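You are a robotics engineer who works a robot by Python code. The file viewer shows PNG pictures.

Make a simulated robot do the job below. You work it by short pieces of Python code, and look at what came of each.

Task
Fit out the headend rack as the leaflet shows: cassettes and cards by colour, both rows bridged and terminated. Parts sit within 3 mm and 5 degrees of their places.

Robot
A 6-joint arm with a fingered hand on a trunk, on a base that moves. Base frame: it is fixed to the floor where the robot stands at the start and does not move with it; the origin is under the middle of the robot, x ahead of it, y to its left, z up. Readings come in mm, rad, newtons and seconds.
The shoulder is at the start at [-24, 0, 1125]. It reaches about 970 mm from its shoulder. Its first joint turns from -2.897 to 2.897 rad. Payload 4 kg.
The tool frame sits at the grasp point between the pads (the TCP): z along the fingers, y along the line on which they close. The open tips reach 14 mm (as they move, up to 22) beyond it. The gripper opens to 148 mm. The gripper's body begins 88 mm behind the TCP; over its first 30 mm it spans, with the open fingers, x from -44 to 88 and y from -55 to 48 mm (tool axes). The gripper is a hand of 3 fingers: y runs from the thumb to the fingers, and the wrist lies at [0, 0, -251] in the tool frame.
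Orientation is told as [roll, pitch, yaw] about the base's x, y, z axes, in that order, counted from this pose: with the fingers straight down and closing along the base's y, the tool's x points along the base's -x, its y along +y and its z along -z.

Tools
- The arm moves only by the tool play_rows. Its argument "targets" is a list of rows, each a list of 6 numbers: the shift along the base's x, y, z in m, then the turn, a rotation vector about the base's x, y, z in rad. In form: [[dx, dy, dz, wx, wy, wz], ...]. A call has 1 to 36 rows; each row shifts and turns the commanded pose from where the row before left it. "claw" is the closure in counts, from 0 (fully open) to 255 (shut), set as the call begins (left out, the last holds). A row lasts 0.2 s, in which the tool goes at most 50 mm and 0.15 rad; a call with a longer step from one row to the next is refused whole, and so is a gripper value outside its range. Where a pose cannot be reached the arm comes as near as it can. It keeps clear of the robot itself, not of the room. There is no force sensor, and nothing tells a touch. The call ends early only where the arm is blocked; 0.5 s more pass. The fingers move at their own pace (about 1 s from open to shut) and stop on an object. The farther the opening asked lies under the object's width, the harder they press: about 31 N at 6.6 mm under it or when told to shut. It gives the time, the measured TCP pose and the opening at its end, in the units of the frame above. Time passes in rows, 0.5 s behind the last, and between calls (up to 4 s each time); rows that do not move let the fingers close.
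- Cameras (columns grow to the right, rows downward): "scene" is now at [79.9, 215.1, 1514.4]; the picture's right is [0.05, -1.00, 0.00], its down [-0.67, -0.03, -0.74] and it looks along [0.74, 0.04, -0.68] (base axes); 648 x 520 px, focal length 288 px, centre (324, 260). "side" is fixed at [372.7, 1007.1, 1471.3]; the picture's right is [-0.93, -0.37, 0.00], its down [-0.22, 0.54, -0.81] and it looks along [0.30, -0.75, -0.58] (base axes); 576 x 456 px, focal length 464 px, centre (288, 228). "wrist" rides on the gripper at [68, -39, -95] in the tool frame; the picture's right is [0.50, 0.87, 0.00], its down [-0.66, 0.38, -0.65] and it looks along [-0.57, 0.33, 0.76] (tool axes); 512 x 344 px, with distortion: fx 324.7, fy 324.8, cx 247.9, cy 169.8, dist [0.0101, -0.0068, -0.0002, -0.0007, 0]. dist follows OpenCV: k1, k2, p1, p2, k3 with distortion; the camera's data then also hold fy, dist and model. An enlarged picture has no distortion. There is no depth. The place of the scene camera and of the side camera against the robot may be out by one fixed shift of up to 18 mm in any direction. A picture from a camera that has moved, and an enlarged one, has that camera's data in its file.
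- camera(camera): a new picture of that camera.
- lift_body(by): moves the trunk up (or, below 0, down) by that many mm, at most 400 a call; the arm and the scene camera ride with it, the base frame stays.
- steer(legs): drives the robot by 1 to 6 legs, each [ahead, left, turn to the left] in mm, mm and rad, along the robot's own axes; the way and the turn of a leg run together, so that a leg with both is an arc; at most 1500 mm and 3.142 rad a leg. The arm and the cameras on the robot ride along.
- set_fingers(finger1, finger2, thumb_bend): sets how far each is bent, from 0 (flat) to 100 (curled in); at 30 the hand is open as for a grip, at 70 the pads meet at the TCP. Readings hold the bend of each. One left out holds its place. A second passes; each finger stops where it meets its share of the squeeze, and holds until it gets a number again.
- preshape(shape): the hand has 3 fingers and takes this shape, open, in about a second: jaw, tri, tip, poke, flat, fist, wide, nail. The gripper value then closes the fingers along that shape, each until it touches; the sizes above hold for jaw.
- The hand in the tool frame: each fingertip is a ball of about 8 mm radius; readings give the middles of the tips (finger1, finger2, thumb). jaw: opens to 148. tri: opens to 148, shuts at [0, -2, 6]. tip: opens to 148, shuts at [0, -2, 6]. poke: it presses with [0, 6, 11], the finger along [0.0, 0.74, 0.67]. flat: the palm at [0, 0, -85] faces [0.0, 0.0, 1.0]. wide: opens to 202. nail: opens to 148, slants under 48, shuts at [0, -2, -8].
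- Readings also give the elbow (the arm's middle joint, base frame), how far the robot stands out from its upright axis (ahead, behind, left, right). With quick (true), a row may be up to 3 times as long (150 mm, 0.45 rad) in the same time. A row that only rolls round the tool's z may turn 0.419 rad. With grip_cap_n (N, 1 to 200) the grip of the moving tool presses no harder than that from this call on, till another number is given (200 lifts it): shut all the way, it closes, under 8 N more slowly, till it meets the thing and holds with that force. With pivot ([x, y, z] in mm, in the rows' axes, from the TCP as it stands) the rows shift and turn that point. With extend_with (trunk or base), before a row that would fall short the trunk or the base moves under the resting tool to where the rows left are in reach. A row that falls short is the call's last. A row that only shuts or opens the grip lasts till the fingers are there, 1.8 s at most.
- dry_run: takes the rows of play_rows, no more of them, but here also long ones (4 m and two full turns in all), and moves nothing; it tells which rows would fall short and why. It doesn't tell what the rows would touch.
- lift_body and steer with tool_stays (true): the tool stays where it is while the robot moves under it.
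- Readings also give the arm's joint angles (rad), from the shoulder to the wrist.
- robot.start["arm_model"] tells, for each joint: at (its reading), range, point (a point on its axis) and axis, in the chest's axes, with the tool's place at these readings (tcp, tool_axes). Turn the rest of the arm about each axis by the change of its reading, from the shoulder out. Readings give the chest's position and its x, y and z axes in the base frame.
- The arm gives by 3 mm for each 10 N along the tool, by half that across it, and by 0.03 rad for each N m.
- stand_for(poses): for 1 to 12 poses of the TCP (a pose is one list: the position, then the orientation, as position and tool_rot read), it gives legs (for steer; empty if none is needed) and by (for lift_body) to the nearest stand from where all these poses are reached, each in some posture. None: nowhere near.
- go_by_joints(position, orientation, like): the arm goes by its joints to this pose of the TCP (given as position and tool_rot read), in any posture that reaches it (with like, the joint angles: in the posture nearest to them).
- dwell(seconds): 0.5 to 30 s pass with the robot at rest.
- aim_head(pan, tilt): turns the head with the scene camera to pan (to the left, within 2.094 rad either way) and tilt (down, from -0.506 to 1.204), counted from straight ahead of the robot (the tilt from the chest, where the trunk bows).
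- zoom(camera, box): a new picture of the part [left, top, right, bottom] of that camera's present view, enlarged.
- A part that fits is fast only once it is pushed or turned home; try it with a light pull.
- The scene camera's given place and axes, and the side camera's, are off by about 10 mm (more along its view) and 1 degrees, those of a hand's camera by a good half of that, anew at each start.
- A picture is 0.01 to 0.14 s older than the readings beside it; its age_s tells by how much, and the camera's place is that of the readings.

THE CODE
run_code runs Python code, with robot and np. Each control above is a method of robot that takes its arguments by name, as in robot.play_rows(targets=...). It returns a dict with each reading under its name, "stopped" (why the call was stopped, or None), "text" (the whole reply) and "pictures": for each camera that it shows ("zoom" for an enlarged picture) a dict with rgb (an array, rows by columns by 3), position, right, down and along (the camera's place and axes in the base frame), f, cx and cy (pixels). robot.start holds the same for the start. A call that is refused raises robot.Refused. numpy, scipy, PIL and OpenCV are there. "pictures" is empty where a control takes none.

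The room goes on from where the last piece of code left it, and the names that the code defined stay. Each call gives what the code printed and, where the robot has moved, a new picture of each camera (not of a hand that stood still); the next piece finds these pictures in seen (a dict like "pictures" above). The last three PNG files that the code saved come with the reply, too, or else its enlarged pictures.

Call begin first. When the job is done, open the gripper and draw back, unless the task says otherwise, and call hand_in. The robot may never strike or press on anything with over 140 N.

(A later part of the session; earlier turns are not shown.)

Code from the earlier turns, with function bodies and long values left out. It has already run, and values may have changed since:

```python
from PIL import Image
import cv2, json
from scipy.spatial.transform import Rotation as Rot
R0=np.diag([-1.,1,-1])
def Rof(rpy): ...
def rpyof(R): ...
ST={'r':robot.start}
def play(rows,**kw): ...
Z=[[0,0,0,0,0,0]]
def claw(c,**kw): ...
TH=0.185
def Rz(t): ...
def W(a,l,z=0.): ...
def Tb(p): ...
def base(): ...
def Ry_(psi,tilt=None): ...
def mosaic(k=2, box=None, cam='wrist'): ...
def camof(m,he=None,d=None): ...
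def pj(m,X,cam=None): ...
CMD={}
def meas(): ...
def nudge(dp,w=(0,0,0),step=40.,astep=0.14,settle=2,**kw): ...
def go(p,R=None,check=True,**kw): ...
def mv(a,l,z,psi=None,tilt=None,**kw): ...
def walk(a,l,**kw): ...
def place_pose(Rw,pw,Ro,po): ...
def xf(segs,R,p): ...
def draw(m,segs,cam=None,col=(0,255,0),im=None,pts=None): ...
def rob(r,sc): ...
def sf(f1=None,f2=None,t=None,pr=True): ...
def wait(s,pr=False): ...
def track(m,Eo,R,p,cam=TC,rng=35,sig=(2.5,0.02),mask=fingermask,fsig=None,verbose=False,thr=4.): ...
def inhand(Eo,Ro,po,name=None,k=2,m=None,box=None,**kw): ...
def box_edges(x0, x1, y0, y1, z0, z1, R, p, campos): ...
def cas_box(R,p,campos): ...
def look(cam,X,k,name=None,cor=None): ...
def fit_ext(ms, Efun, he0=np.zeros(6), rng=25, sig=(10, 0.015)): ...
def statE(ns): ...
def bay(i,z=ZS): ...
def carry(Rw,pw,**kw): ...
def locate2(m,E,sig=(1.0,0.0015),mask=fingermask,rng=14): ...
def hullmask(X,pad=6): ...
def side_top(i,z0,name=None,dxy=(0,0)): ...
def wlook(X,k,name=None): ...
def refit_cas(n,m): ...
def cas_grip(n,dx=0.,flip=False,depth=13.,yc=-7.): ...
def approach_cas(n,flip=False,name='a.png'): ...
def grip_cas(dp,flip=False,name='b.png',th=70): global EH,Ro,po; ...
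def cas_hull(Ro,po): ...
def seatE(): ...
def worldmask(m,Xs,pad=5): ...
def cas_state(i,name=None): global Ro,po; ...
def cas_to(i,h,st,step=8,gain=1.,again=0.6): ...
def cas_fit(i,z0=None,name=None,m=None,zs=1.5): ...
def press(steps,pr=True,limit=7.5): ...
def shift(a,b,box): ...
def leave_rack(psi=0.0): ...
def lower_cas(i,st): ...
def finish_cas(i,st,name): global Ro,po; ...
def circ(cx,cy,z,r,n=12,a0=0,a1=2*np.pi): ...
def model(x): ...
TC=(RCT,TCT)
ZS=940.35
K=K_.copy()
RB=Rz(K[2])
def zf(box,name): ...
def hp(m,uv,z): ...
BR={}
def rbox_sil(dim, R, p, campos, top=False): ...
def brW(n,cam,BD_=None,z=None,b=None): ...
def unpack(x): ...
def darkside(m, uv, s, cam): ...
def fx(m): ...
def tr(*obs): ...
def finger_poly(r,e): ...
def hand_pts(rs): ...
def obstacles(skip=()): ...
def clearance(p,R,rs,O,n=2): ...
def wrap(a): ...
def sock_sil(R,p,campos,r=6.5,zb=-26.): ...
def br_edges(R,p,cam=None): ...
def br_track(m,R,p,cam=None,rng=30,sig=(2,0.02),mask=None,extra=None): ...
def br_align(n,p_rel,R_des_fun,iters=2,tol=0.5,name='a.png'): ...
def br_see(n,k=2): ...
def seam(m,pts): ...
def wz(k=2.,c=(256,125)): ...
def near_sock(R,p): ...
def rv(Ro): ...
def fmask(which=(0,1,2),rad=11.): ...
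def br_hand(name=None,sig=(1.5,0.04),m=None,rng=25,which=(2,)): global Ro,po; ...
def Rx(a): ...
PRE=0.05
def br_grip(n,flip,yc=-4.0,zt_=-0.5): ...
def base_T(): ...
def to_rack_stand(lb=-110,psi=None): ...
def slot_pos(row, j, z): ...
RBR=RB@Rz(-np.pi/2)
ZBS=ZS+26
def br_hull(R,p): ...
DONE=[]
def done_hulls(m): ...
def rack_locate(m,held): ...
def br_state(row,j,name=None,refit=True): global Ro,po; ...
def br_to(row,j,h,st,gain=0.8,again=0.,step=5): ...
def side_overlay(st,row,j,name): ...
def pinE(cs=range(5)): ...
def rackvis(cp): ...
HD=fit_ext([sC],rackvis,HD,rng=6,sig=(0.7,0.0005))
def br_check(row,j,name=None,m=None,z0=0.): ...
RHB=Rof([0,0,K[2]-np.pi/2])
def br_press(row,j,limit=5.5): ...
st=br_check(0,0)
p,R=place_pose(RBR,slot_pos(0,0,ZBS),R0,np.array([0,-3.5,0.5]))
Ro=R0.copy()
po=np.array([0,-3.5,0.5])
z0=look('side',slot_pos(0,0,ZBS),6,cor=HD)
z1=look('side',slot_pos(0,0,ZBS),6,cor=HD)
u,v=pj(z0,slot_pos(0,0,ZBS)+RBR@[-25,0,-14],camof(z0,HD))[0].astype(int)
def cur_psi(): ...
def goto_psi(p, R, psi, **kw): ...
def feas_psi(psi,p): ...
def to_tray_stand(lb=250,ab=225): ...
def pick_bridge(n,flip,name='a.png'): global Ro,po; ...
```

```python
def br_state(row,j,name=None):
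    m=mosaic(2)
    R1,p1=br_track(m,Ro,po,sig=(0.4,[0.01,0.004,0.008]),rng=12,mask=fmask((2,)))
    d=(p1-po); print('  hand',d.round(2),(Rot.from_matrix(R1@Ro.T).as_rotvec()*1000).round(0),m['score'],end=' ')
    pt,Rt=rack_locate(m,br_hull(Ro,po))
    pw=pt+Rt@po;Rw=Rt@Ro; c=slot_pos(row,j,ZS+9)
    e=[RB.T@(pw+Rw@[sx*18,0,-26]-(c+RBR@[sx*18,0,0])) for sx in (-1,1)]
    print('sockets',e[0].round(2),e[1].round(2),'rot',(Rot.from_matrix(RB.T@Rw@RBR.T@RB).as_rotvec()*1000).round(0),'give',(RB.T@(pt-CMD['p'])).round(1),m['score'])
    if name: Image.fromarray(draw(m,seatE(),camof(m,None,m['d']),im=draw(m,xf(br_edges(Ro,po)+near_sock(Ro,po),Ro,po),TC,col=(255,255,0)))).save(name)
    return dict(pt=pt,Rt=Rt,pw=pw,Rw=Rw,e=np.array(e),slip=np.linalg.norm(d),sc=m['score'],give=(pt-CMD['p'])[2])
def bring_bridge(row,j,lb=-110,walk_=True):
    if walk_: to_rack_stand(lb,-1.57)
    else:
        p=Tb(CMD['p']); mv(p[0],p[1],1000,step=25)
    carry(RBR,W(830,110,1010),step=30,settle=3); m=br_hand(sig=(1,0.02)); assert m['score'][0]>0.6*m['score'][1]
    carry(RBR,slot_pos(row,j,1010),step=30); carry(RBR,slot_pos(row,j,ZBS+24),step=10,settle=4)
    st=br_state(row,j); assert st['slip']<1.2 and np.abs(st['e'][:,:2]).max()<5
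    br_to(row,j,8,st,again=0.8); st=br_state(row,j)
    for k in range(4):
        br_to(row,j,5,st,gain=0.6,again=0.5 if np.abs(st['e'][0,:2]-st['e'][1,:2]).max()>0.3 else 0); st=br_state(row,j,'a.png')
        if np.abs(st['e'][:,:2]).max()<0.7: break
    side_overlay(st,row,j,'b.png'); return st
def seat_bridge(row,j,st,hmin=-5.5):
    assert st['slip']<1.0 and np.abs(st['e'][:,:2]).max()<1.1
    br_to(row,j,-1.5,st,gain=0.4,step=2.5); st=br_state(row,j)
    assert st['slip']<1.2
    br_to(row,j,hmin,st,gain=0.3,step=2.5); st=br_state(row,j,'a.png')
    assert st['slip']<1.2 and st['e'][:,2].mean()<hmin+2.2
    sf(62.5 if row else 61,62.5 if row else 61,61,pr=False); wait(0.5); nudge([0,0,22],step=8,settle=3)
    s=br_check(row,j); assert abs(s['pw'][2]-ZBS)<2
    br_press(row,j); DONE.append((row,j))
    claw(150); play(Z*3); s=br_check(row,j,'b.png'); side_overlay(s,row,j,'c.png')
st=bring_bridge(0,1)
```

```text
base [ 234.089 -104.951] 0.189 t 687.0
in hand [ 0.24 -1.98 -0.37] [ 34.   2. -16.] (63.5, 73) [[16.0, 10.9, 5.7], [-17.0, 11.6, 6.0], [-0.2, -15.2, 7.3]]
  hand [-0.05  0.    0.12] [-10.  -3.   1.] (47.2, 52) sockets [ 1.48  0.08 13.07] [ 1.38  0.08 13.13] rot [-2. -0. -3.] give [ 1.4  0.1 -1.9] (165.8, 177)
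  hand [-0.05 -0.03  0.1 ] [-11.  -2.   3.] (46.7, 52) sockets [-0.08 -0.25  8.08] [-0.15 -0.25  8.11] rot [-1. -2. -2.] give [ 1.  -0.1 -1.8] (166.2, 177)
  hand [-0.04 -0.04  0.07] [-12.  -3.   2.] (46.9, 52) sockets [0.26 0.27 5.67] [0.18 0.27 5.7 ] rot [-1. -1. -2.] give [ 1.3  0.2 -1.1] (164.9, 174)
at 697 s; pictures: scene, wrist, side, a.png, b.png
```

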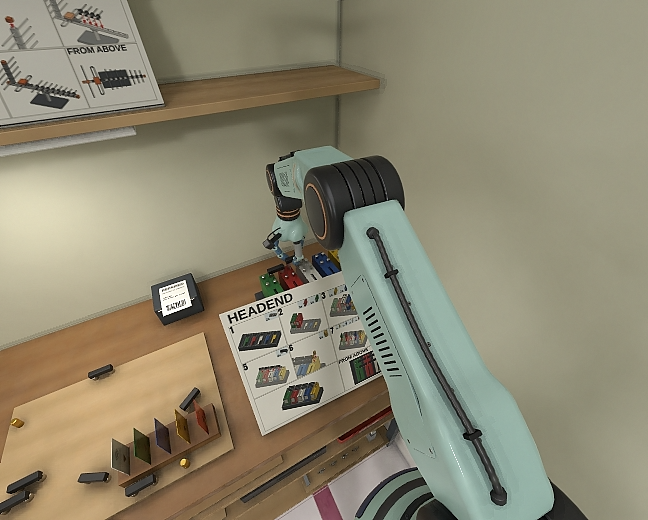

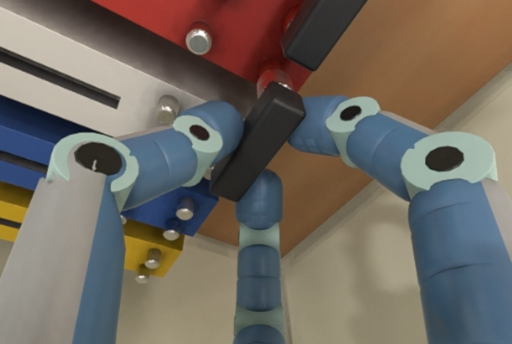

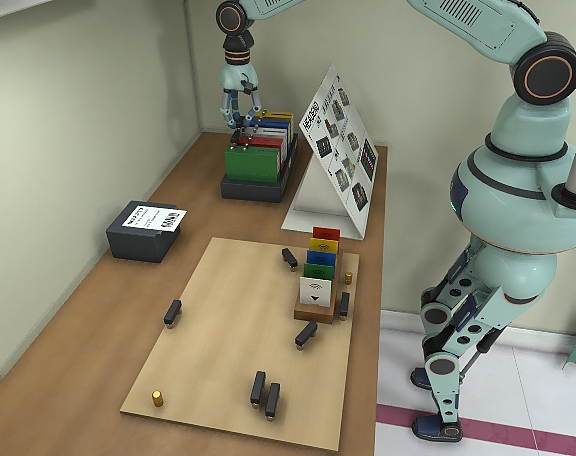

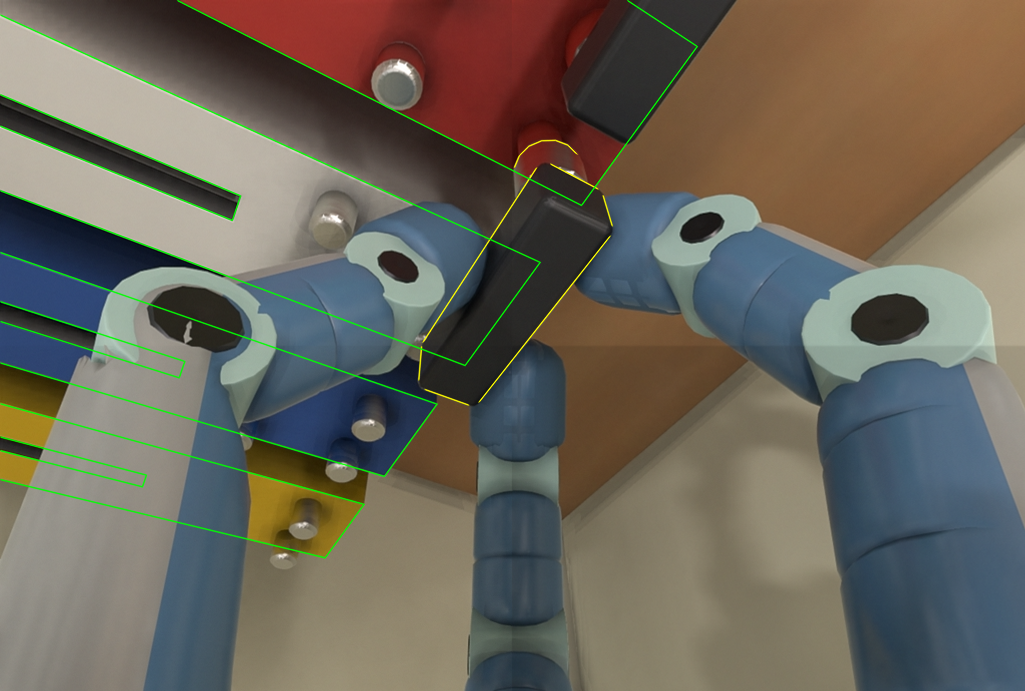

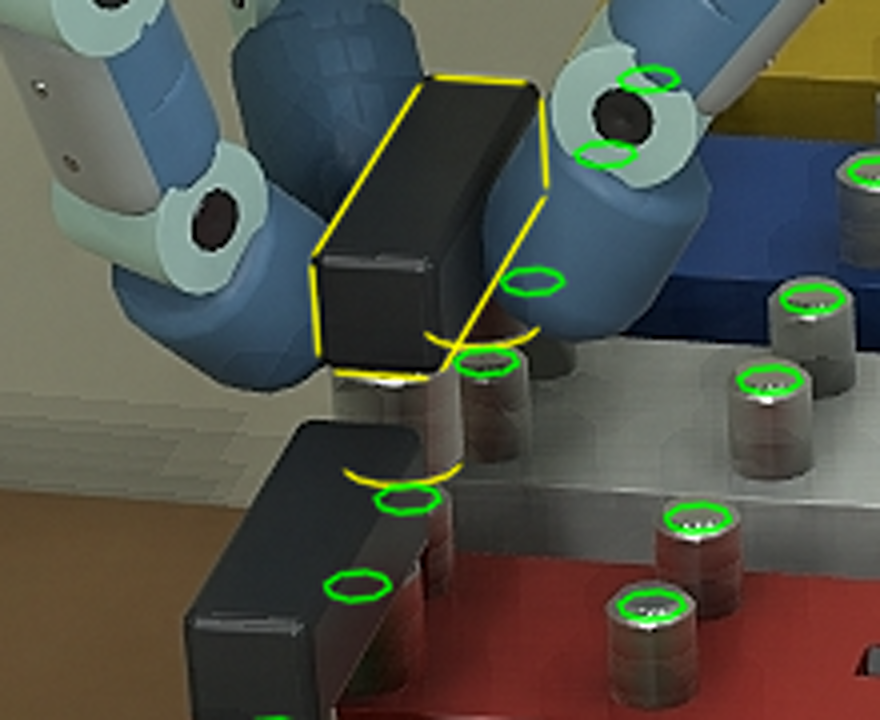

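```python
seat_bridge(0,1,st)
```

```text
hand [-0.09  0.07  0.21] [-5. -2.  0.] (46.7, 52) sockets [ 0.59 -0.79 -0.84] [ 0.51 -0.79 -0.81] rot [-1. -2. -2.] give [ 1.7 -0.7 -0.4] (161.1, 170)
  hand [-0.1  -0.01  0.14] [-12.  -4.  -1.] (46.7, 52) sockets [ 0.46 -0.01 -5.84] [ 0.39 -0.01 -5.81] rot [-1. -2. -2.] give [ 1.7 -0.2 -0.8] (155.8, 166)
bridge 0 1 [-0.18 -0.23 -0.09] [  1.  -9. -11.] (48.9, 57)
cmd z 984.4 tcp 983.2 give -1.1 tips z [6.3 6.3 6.6] xy [-0.3 -0.2]
cmd z 981.4 tcp 983.3 give 1.9 tips z [6.  6.4 6.6] xy [-0.   0.6]
cmd z 978.4 tcp 983.5 give 5.1 tips z [6.2 6.1 6.6] xy [0.6 0.3]
cmd z 976.4 tcp 982.5 give 6.2 tips z [6.2 6.1 5.8] xy [0.3 0.8]
shift px [-0.15 -0.19]
bridge 0 1 [-0.1  -0.18  0.15] [ -0. -15. -11.] (54.4, 61)
at 718 s; pictures: scene, wrist, side, a.png, b.png, c.png
```

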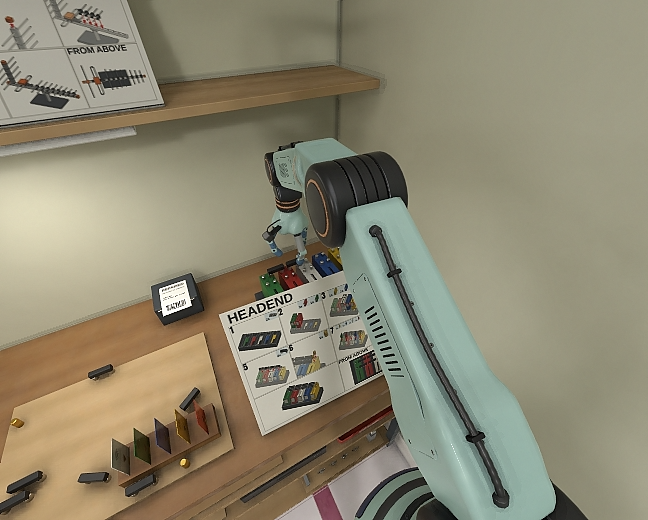

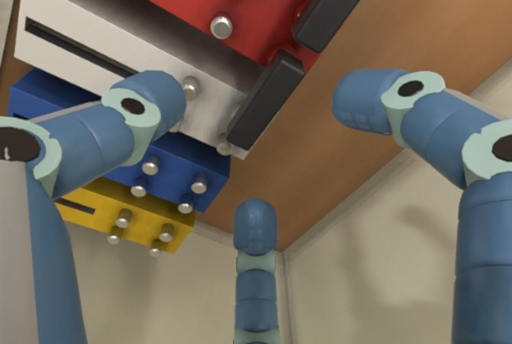

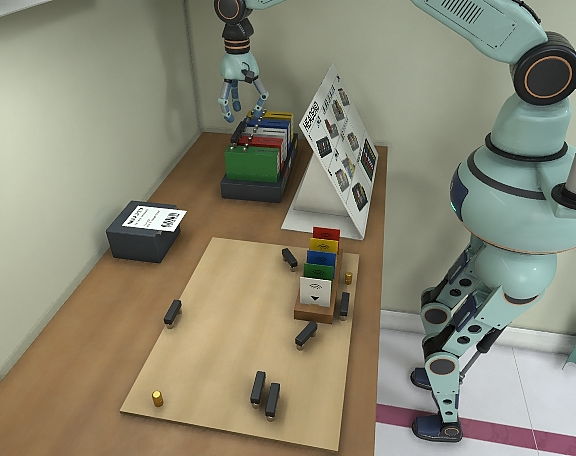

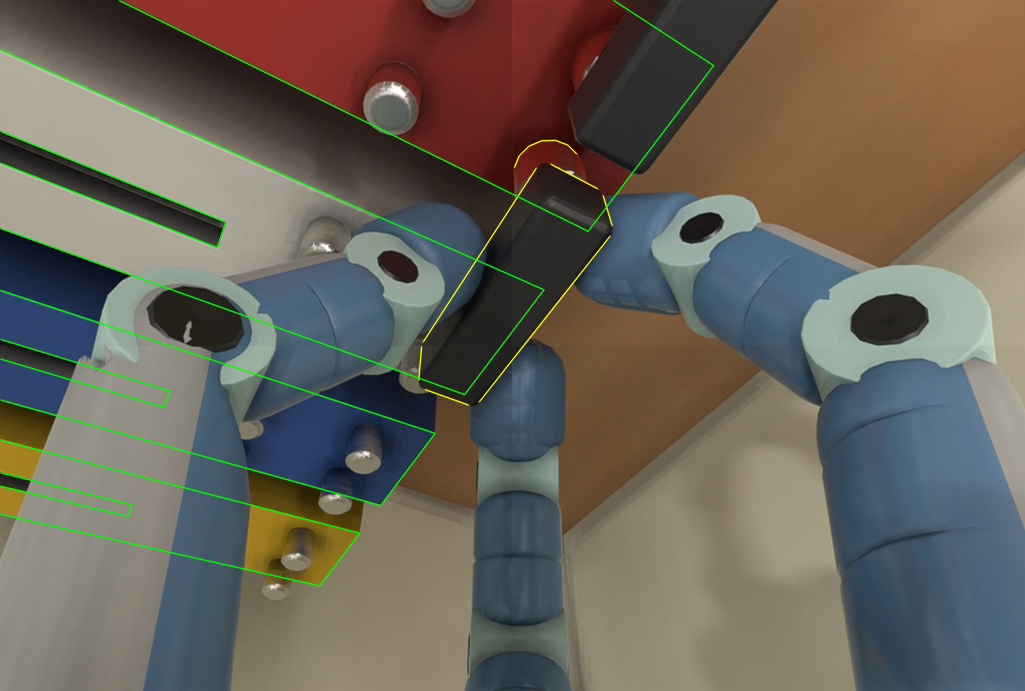

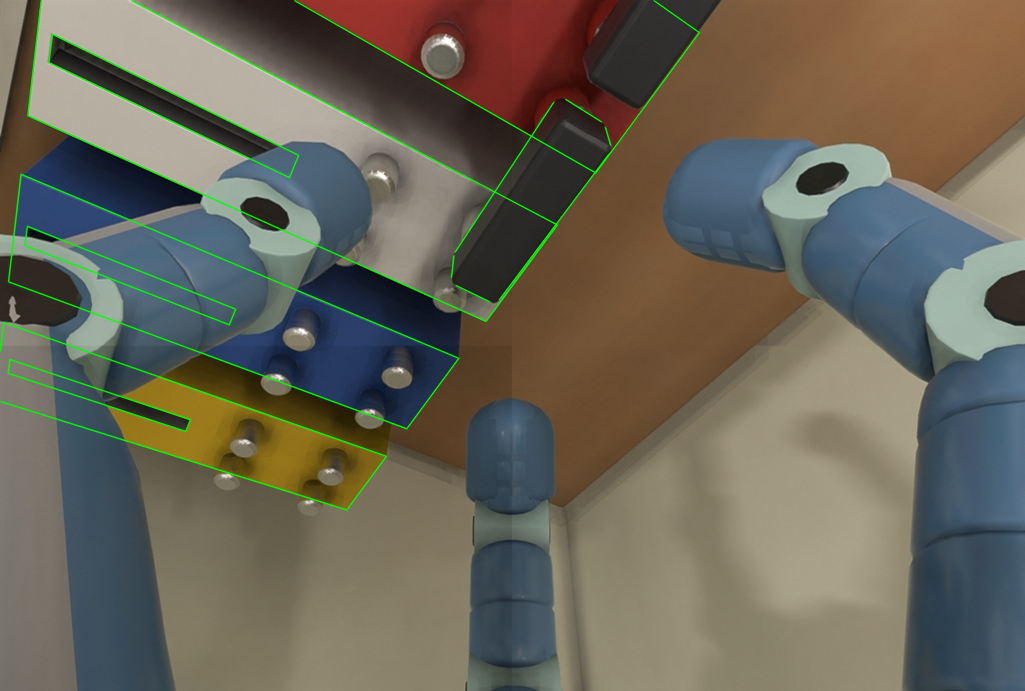

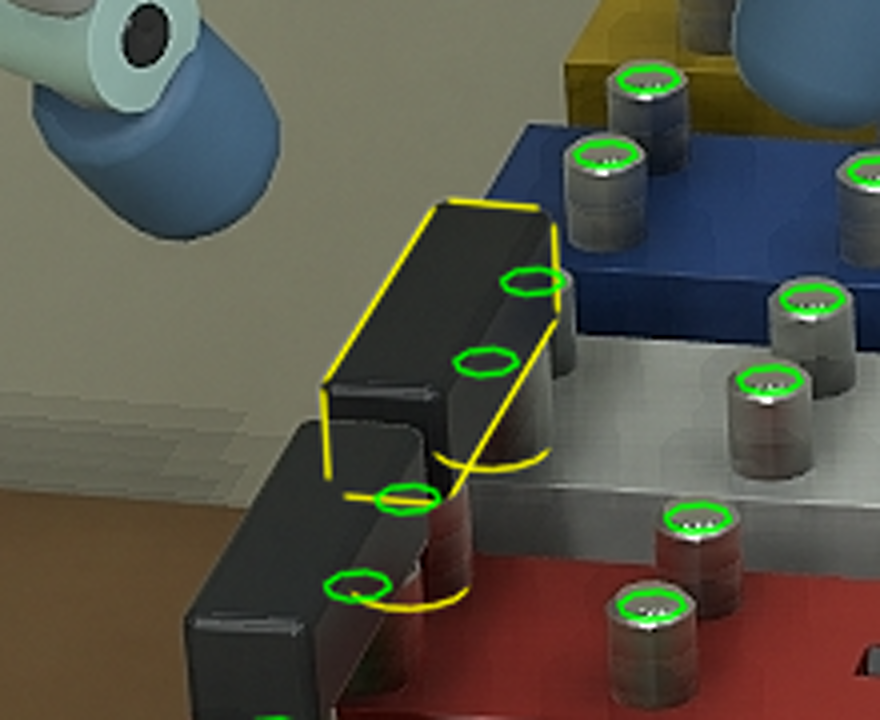

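```python
to_tray_stand()
pick_bridge('d',1,'c.png')
st=bring_bridge(0,2,lb=-130)
```

```text
base [222.901 253.321] 0.185 t 726.8
clear [(52.9, 'box'), (116.5, 't1')]
d moved [-0.143 -0.989  0.005] z 853.0 (50.9, 59)
d moved [ 0.336 -0.125 -0.001] z 853.3 (59.8, 68)
in hand [ 1.29 -3.92 -0.31] [38.  3. -0.] (75.4, 93) [[24.9, 13.8, 6.4], [-24.5, 14.2, 6.0], [0.5, -28.5, 6.3]]
in hand [ 0.35 -4.46 -0.38] [33.  5. -1.] (73.5, 92) [[24.9, 13.8, 6.4], [-24.5, 14.2, 6.0], [0.5, -28.5, 6.3]]
sf 64.5 64.5 67.5 [[16.3, 10.6, 5.6], [-16.0, 10.2, 6.3], [-0.6, -15.8, 6.8]] [64.0, 64.0, 67.0] 15.7
in hand [ 0.35 -2.55 -0.2 ] [ 46.  19. -13.] (63.9, 71) [[16.3, 10.6, 5.6], [-17.3, 10.7, 5.7], [0.2, -15.5, 6.9]]
in hand [ 0.38 -2.58 -0.28] [ 44.  20. -14.] (63.8, 71) [[16.3, 10.6, 5.6], [-15.7, 9.5, 7.2], [0.2, -15.5, 6.9]]
base [ 241.942 -129.311] 0.187 t 752.9
in hand [ 0.2  -2.27  0.33] [ 43.  15. -11.] (63.6, 71) [[16.3, 10.6, 5.6], [-15.7, 9.5, 7.2], [0.2, -15.5, 6.9]]
  hand [-0.04  0.    0.11] [-10.  -3.   2.] (47.4, 50) sockets [ 0.93 -1.96 14.52] [ 0.86 -1.96 14.65] rot [-4. -2. -2.] give [ 0.8 -1.9 -0.4] (158.8, 165)
  hand [-0.04  0.03  0.12] [-9. -3.  1.] (45.6, 50) sockets [-0.41  1.4   7.08] [-0.25  1.4   6.92] rot [ 4. -0.  4.] give [ 0.3 -0.2 -1.4] (150.1, 157)
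  hand [-0.04  0.03  0.13] [-10.  -3.   1.] (44.9, 50) sockets [0.54 0.88 5.91] [0.69 0.89 5.78] rot [3. 0. 4.] give [ 1.1  0.2 -0.6] (145.9, 154)
  hand [-0.03  0.02  0.11] [-7. -3.  1.] (44.0, 50) sockets [-0.36 -0.41  4.28] [-0.2  -0.41  4.15] rot [ 4. -0.  4.] give [ 0.6 -0.6 -1.3] (150.9, 159)
at 765 s; pictures: scene, wrist, side, c.png, a.png, b.png
```

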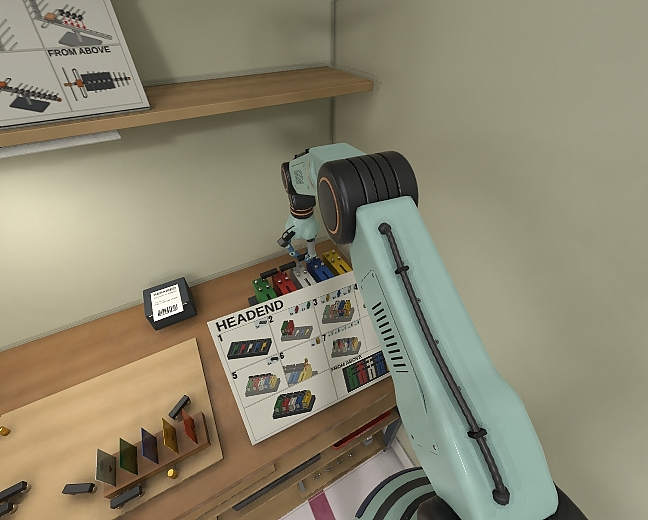

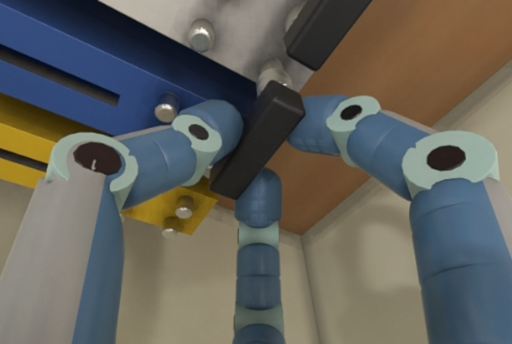

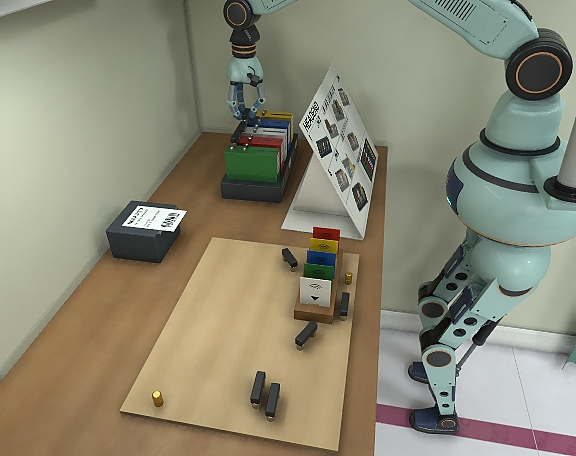

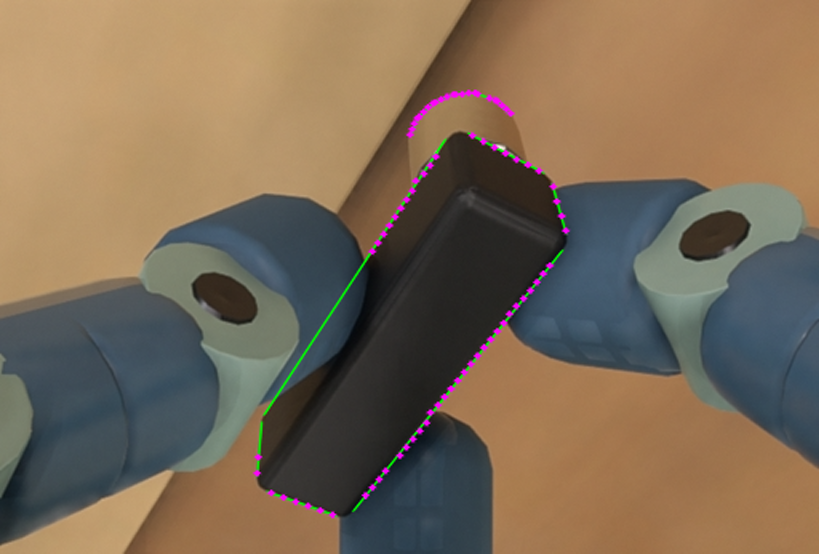

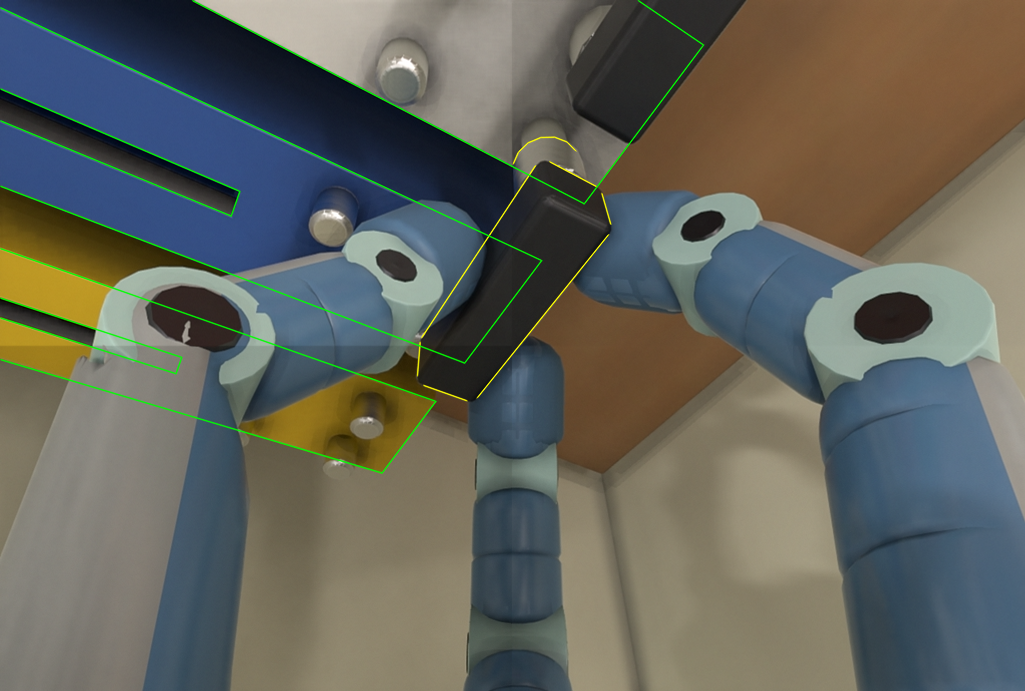

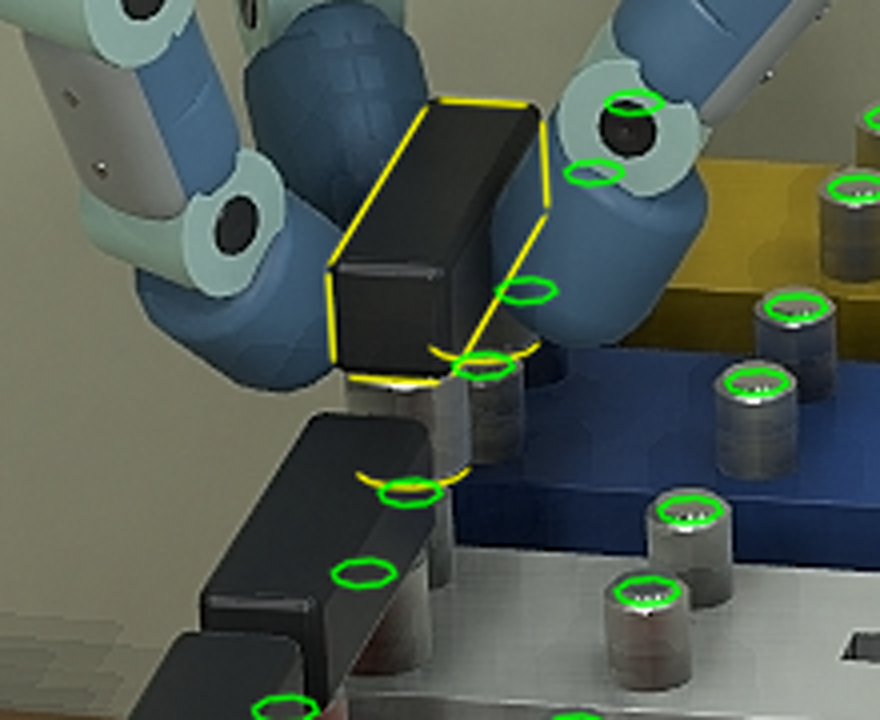

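```python
seat_bridge(0,2,st)
```

```text
hand [-0.03  0.01  0.08] [-6. -2.  1.] (44.8, 50) sockets [-0.07 -0.8  -1.22] [ 0.09 -0.8  -1.39] rot [ 5. -0.  4.] give [ 0.7 -1.2 -1.1] (148.5, 156)
  hand [ 0.03 -0.07 -0.09] [-1. -1.  2.] (44.2, 50) sockets [ 0.44  0.01 -4.64] [ 0.58  0.01 -4.8 ] rot [4. 1. 4.] give [ 1.3 -0.6 -0.4] (137.8, 147)
bridge 0 2 [-0.07 -0.09 -0.71] [-12.  -3.   5.] (50.1, 56)
cmd z 984.4 tcp 984.5 give 0.2 tips z [5.5 5.1 5.9] xy [ 1.7 -1.4]
cmd z 981.4 tcp 982.9 give 1.6 tips z [6.  6.2 5.9] xy [ 1.2 -1.4]
cmd z 978.4 tcp 982.3 give 4.0 tips z [6.8 6.2 5.9] xy [ 1.4 -1. ]
cmd z 976.4 tcp 982.0 give 5.7 tips z [5.6 6.2 5.9] xy [ 1.6 -0.5]
shift px [-0.53 -0.08]
bridge 0 2 [ 0.06 -0.08 -0.2 ] [-7. -8.  7.] (53.6, 60)
at 785 s; pictures: scene, wrist, side, a.png, b.png, c.png
```

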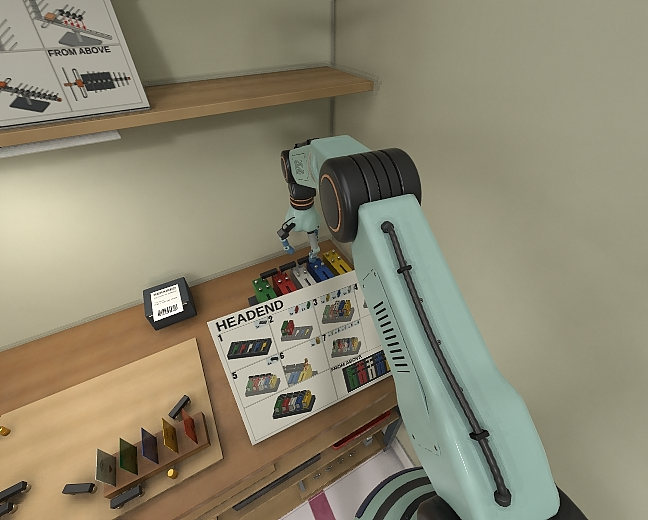

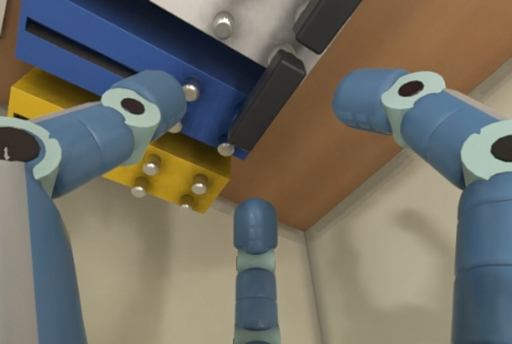

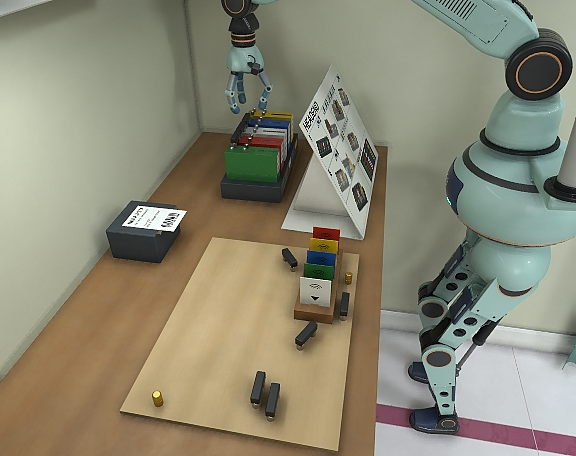

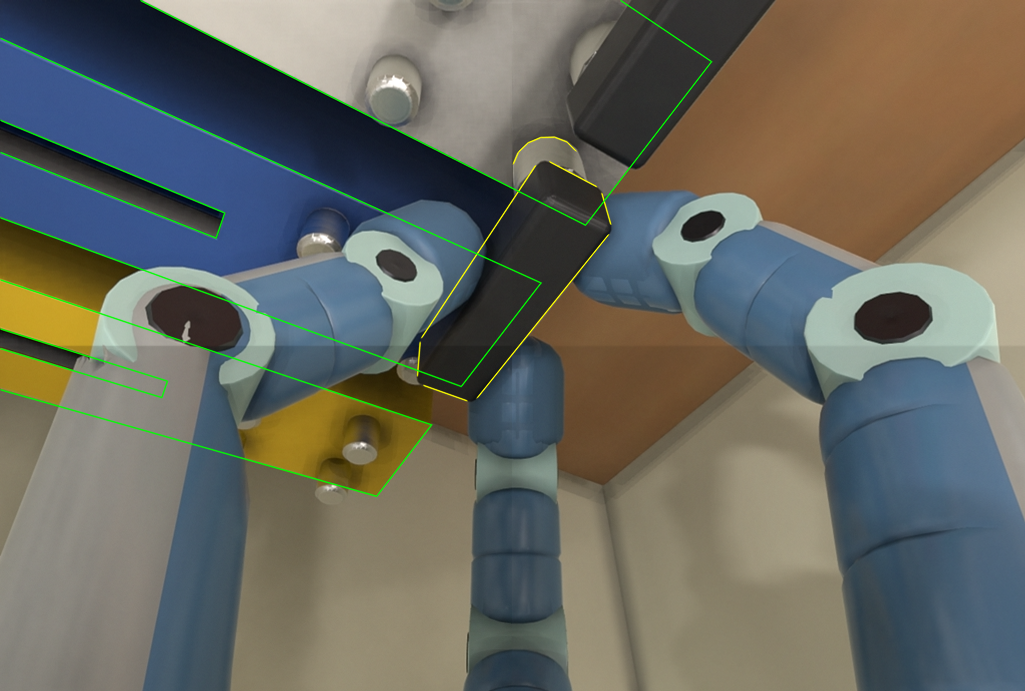

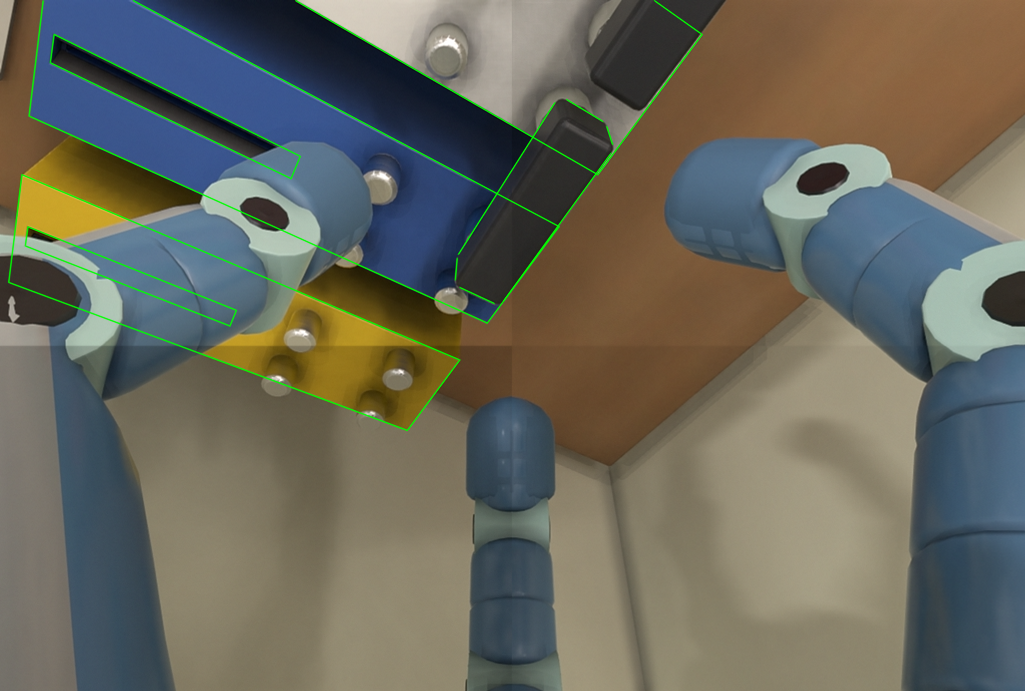

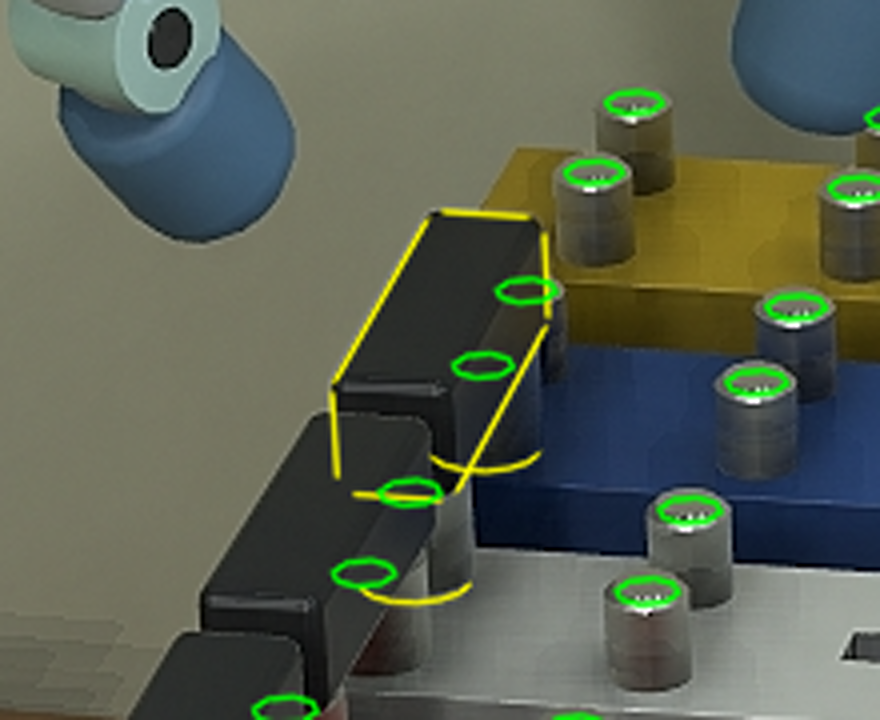

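```python
to_tray_stand()
pick_bridge('e',1,'c.png')
nudge([0,0,990-CMD['p'][2]],step=25); mv(700,450,1010,-0.3)
st=bring_bridge(0,3,lb=-130)
```

```text
base [229.153 256.831] 0.186 t 794.9
clear [(18.0, 'holder'), (18.4, 'card_white')]
e moved [ 0.01  -0.248  0.001] z 853.5 (63.3, 65)
e moved [-0.365 -0.512 -0.   ] z 853.1 (63.0, 66)
in hand [-0.63 -4.33  1.63] [53.  2. -3.] (78.9, 91) [[24.4, 13.9, 5.5], [-24.5, 14.2, 5.8], [-0.6, -29.5, 5.7]]
in hand [-0.   -3.5  -0.74] [52.  1. -3.] (80.1, 92) [[24.4, 13.9, 5.5], [-24.5, 14.2, 5.8], [-0.6, -29.5, 5.7]]
sf 64.5 64.5 67.5 [[16.6, 9.4, 5.6], [-17.2, 9.6, 7.1], [0.3, -17.1, 8.0]] [64.0, 64.0, 67.0] 15.8
in hand [-0.05 -4.27  0.25] [-15.  21. -12.] (58.9, 72) [[15.3, 8.9, 7.0], [-17.2, 9.6, 7.1], [0.3, -17.1, 8.0]]
in hand [-0.09 -4.27  0.32] [-16.  20. -11.] (64.9, 72) [[15.3, 8.9, 7.0], [-17.2, 9.6, 7.1], [0.3, -17.1, 8.0]]
base [ 236.835 -122.353] 0.183 t 829.6
in hand [-0.28 -4.34  0.77] [-30.  23. -13.] (58.4, 72) [[15.3, 8.9, 7.0], [-17.2, 9.6, 7.1], [0.3, -17.1, 8.0]]
  hand [ 0.02 -0.04 -0.  ] [-12.  -4.  -0.] (48.4, 52) sockets [ 0.69 -1.34 14.74] [ 0.63 -1.34 14.97] rot [-6.  1. -2.] give [ 0.7 -1.2 -0.1] (126.5, 130)
  hand [ 0.01 -0.03 -0.02] [-8. -4.  0.] (47.1, 52) sockets [0.67 0.22 8.06] [0.63 0.22 8.06] rot [-0. -5. -1.] give [ 1.1 -0.7 -0.1] (121.3, 124)
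  hand [ 0.01 -0.03 -0.01] [-10.  -4.   0.] (47.2, 52) sockets [-0.91  0.02  4.88] [-0.94  0.02  4.78] rot [ 3. -4. -1.] give [-0.1 -0.9 -0.2] (120.3, 125)
  hand [ 0.01 -0.04 -0.01] [-11.  -4.  -1.] (46.7, 52) sockets [-0.88 -0.04  4.96] [-0.91 -0.04  4.86] rot [ 3. -5. -1.] give [-0.6 -0.9 -0.3] (121.7, 125)
  hand [ 0.01 -0.04 -0.01] [-11.  -4.  -0.] (46.7, 52) sockets [0.6  0.23 4.69] [0.54 0.23 4.64] rot [ 2. -4. -2.] give [ 0.3 -0.6 -0.7] (124.5, 128)
at 842 s; pictures: scene, wrist, side, c.png, a.png, b.png
```

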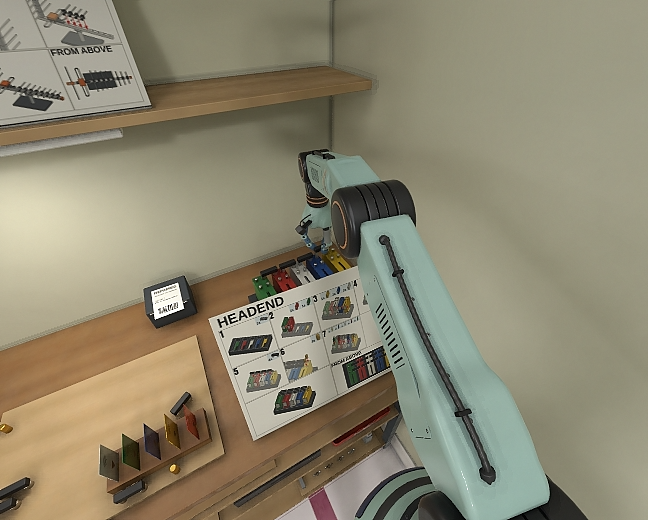

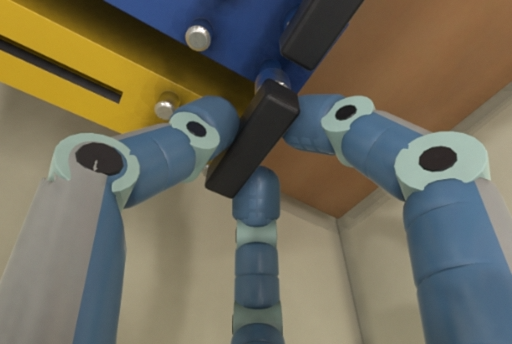

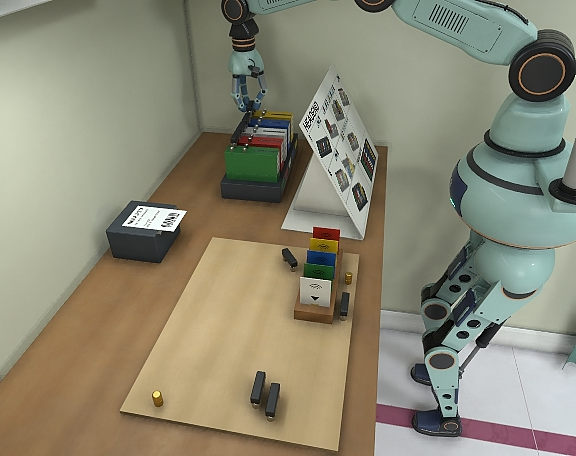

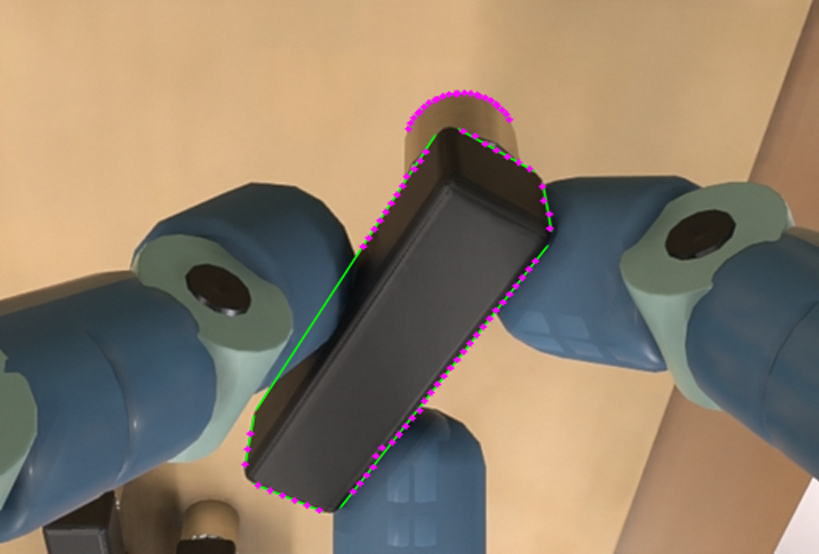

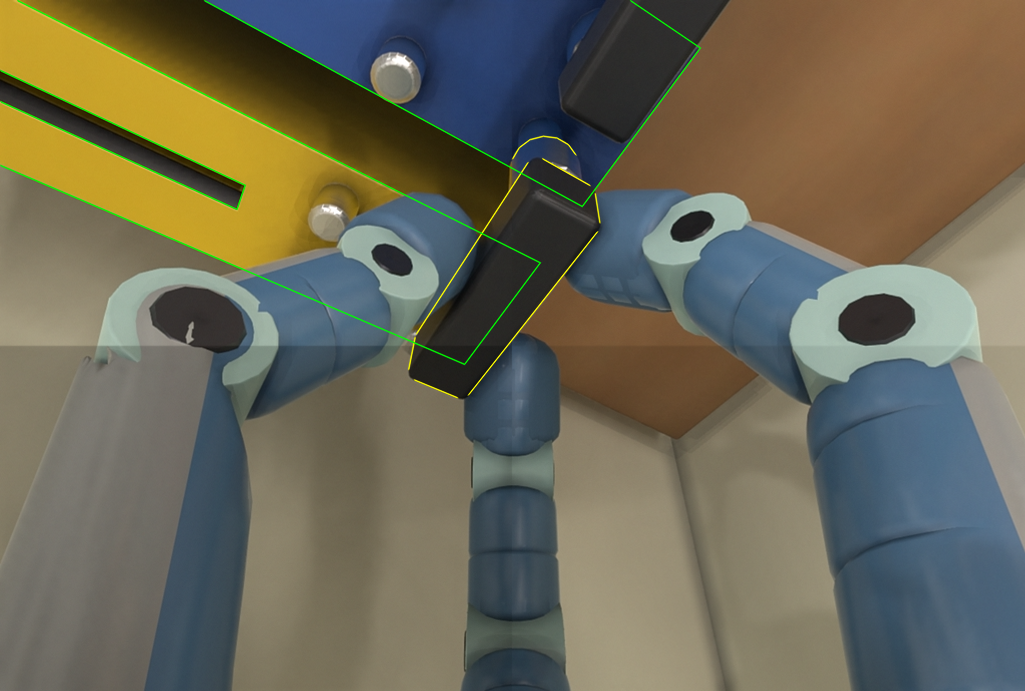

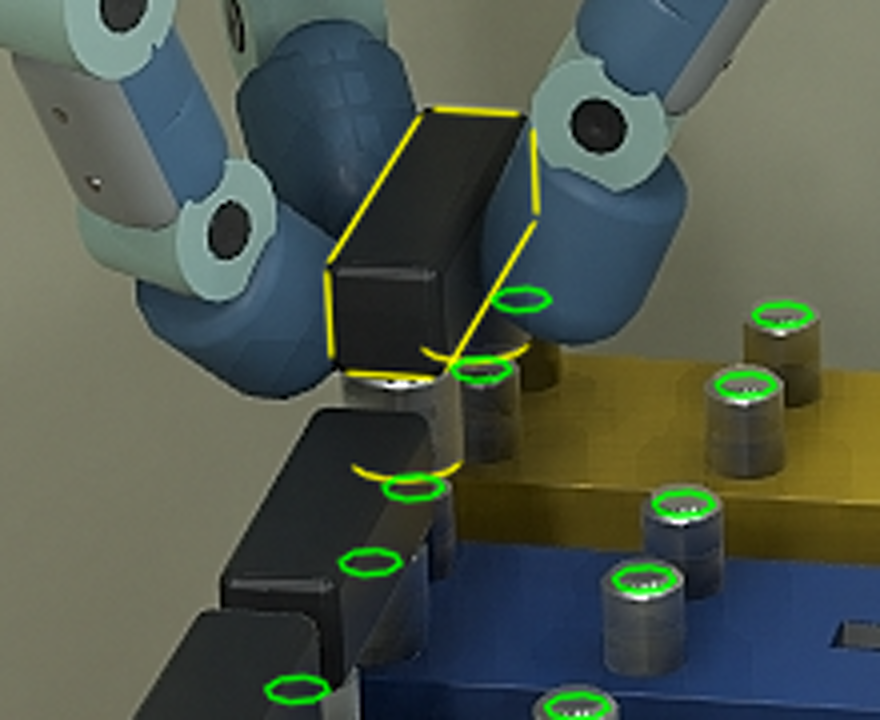

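```python
seat_bridge(0,3,st)
```

```text
hand [ 0.02 -0.04 -0.03] [-9. -4.  0.] (46.9, 52) sockets [ 0.37  0.16 -1.31] [ 0.34  0.16 -1.32] rot [ 0. -5. -1.] give [ 0.3 -0.6 -0.5] (117.2, 122)
  hand [ 0.04 -0.05 -0.05] [-8. -4. -1.] (45.9, 52) sockets [ 0.38  0.12 -5.99] [ 0.36  0.12 -6.04] rot [ 1. -5. -1.] give [ 0.4 -0.6 -1. ] (112.3, 117)
bridge 0 3 [ 0.36  0.02 -0.37] [-5. -1.  1.] (49.9, 54)
cmd z 984.4 tcp 985.2 give 0.8 tips z [6.  5.9 6.1] xy [-1.  -1.5]
cmd z 981.4 tcp 982.5 give 1.2 tips z [4.8 6.2 6.1] xy [-0.8 -1.2]
cmd z 978.4 tcp 982.7 give 4.3 tips z [4.9 5.3 6.1] xy [ 0.4 -1.2]
cmd z 976.4 tcp 983.7 give 7.4 tips z [6.  5.8 6.1] xy [-0.2 -0.4]
shift px [ 0.3  -0.43]
bridge 0 3 [ 0.06 -0.03 -0.05] [ -2. -12.   1.] (55.9, 60)
at 863 s; pictures: scene, wrist, side, a.png, b.png, c.png
```

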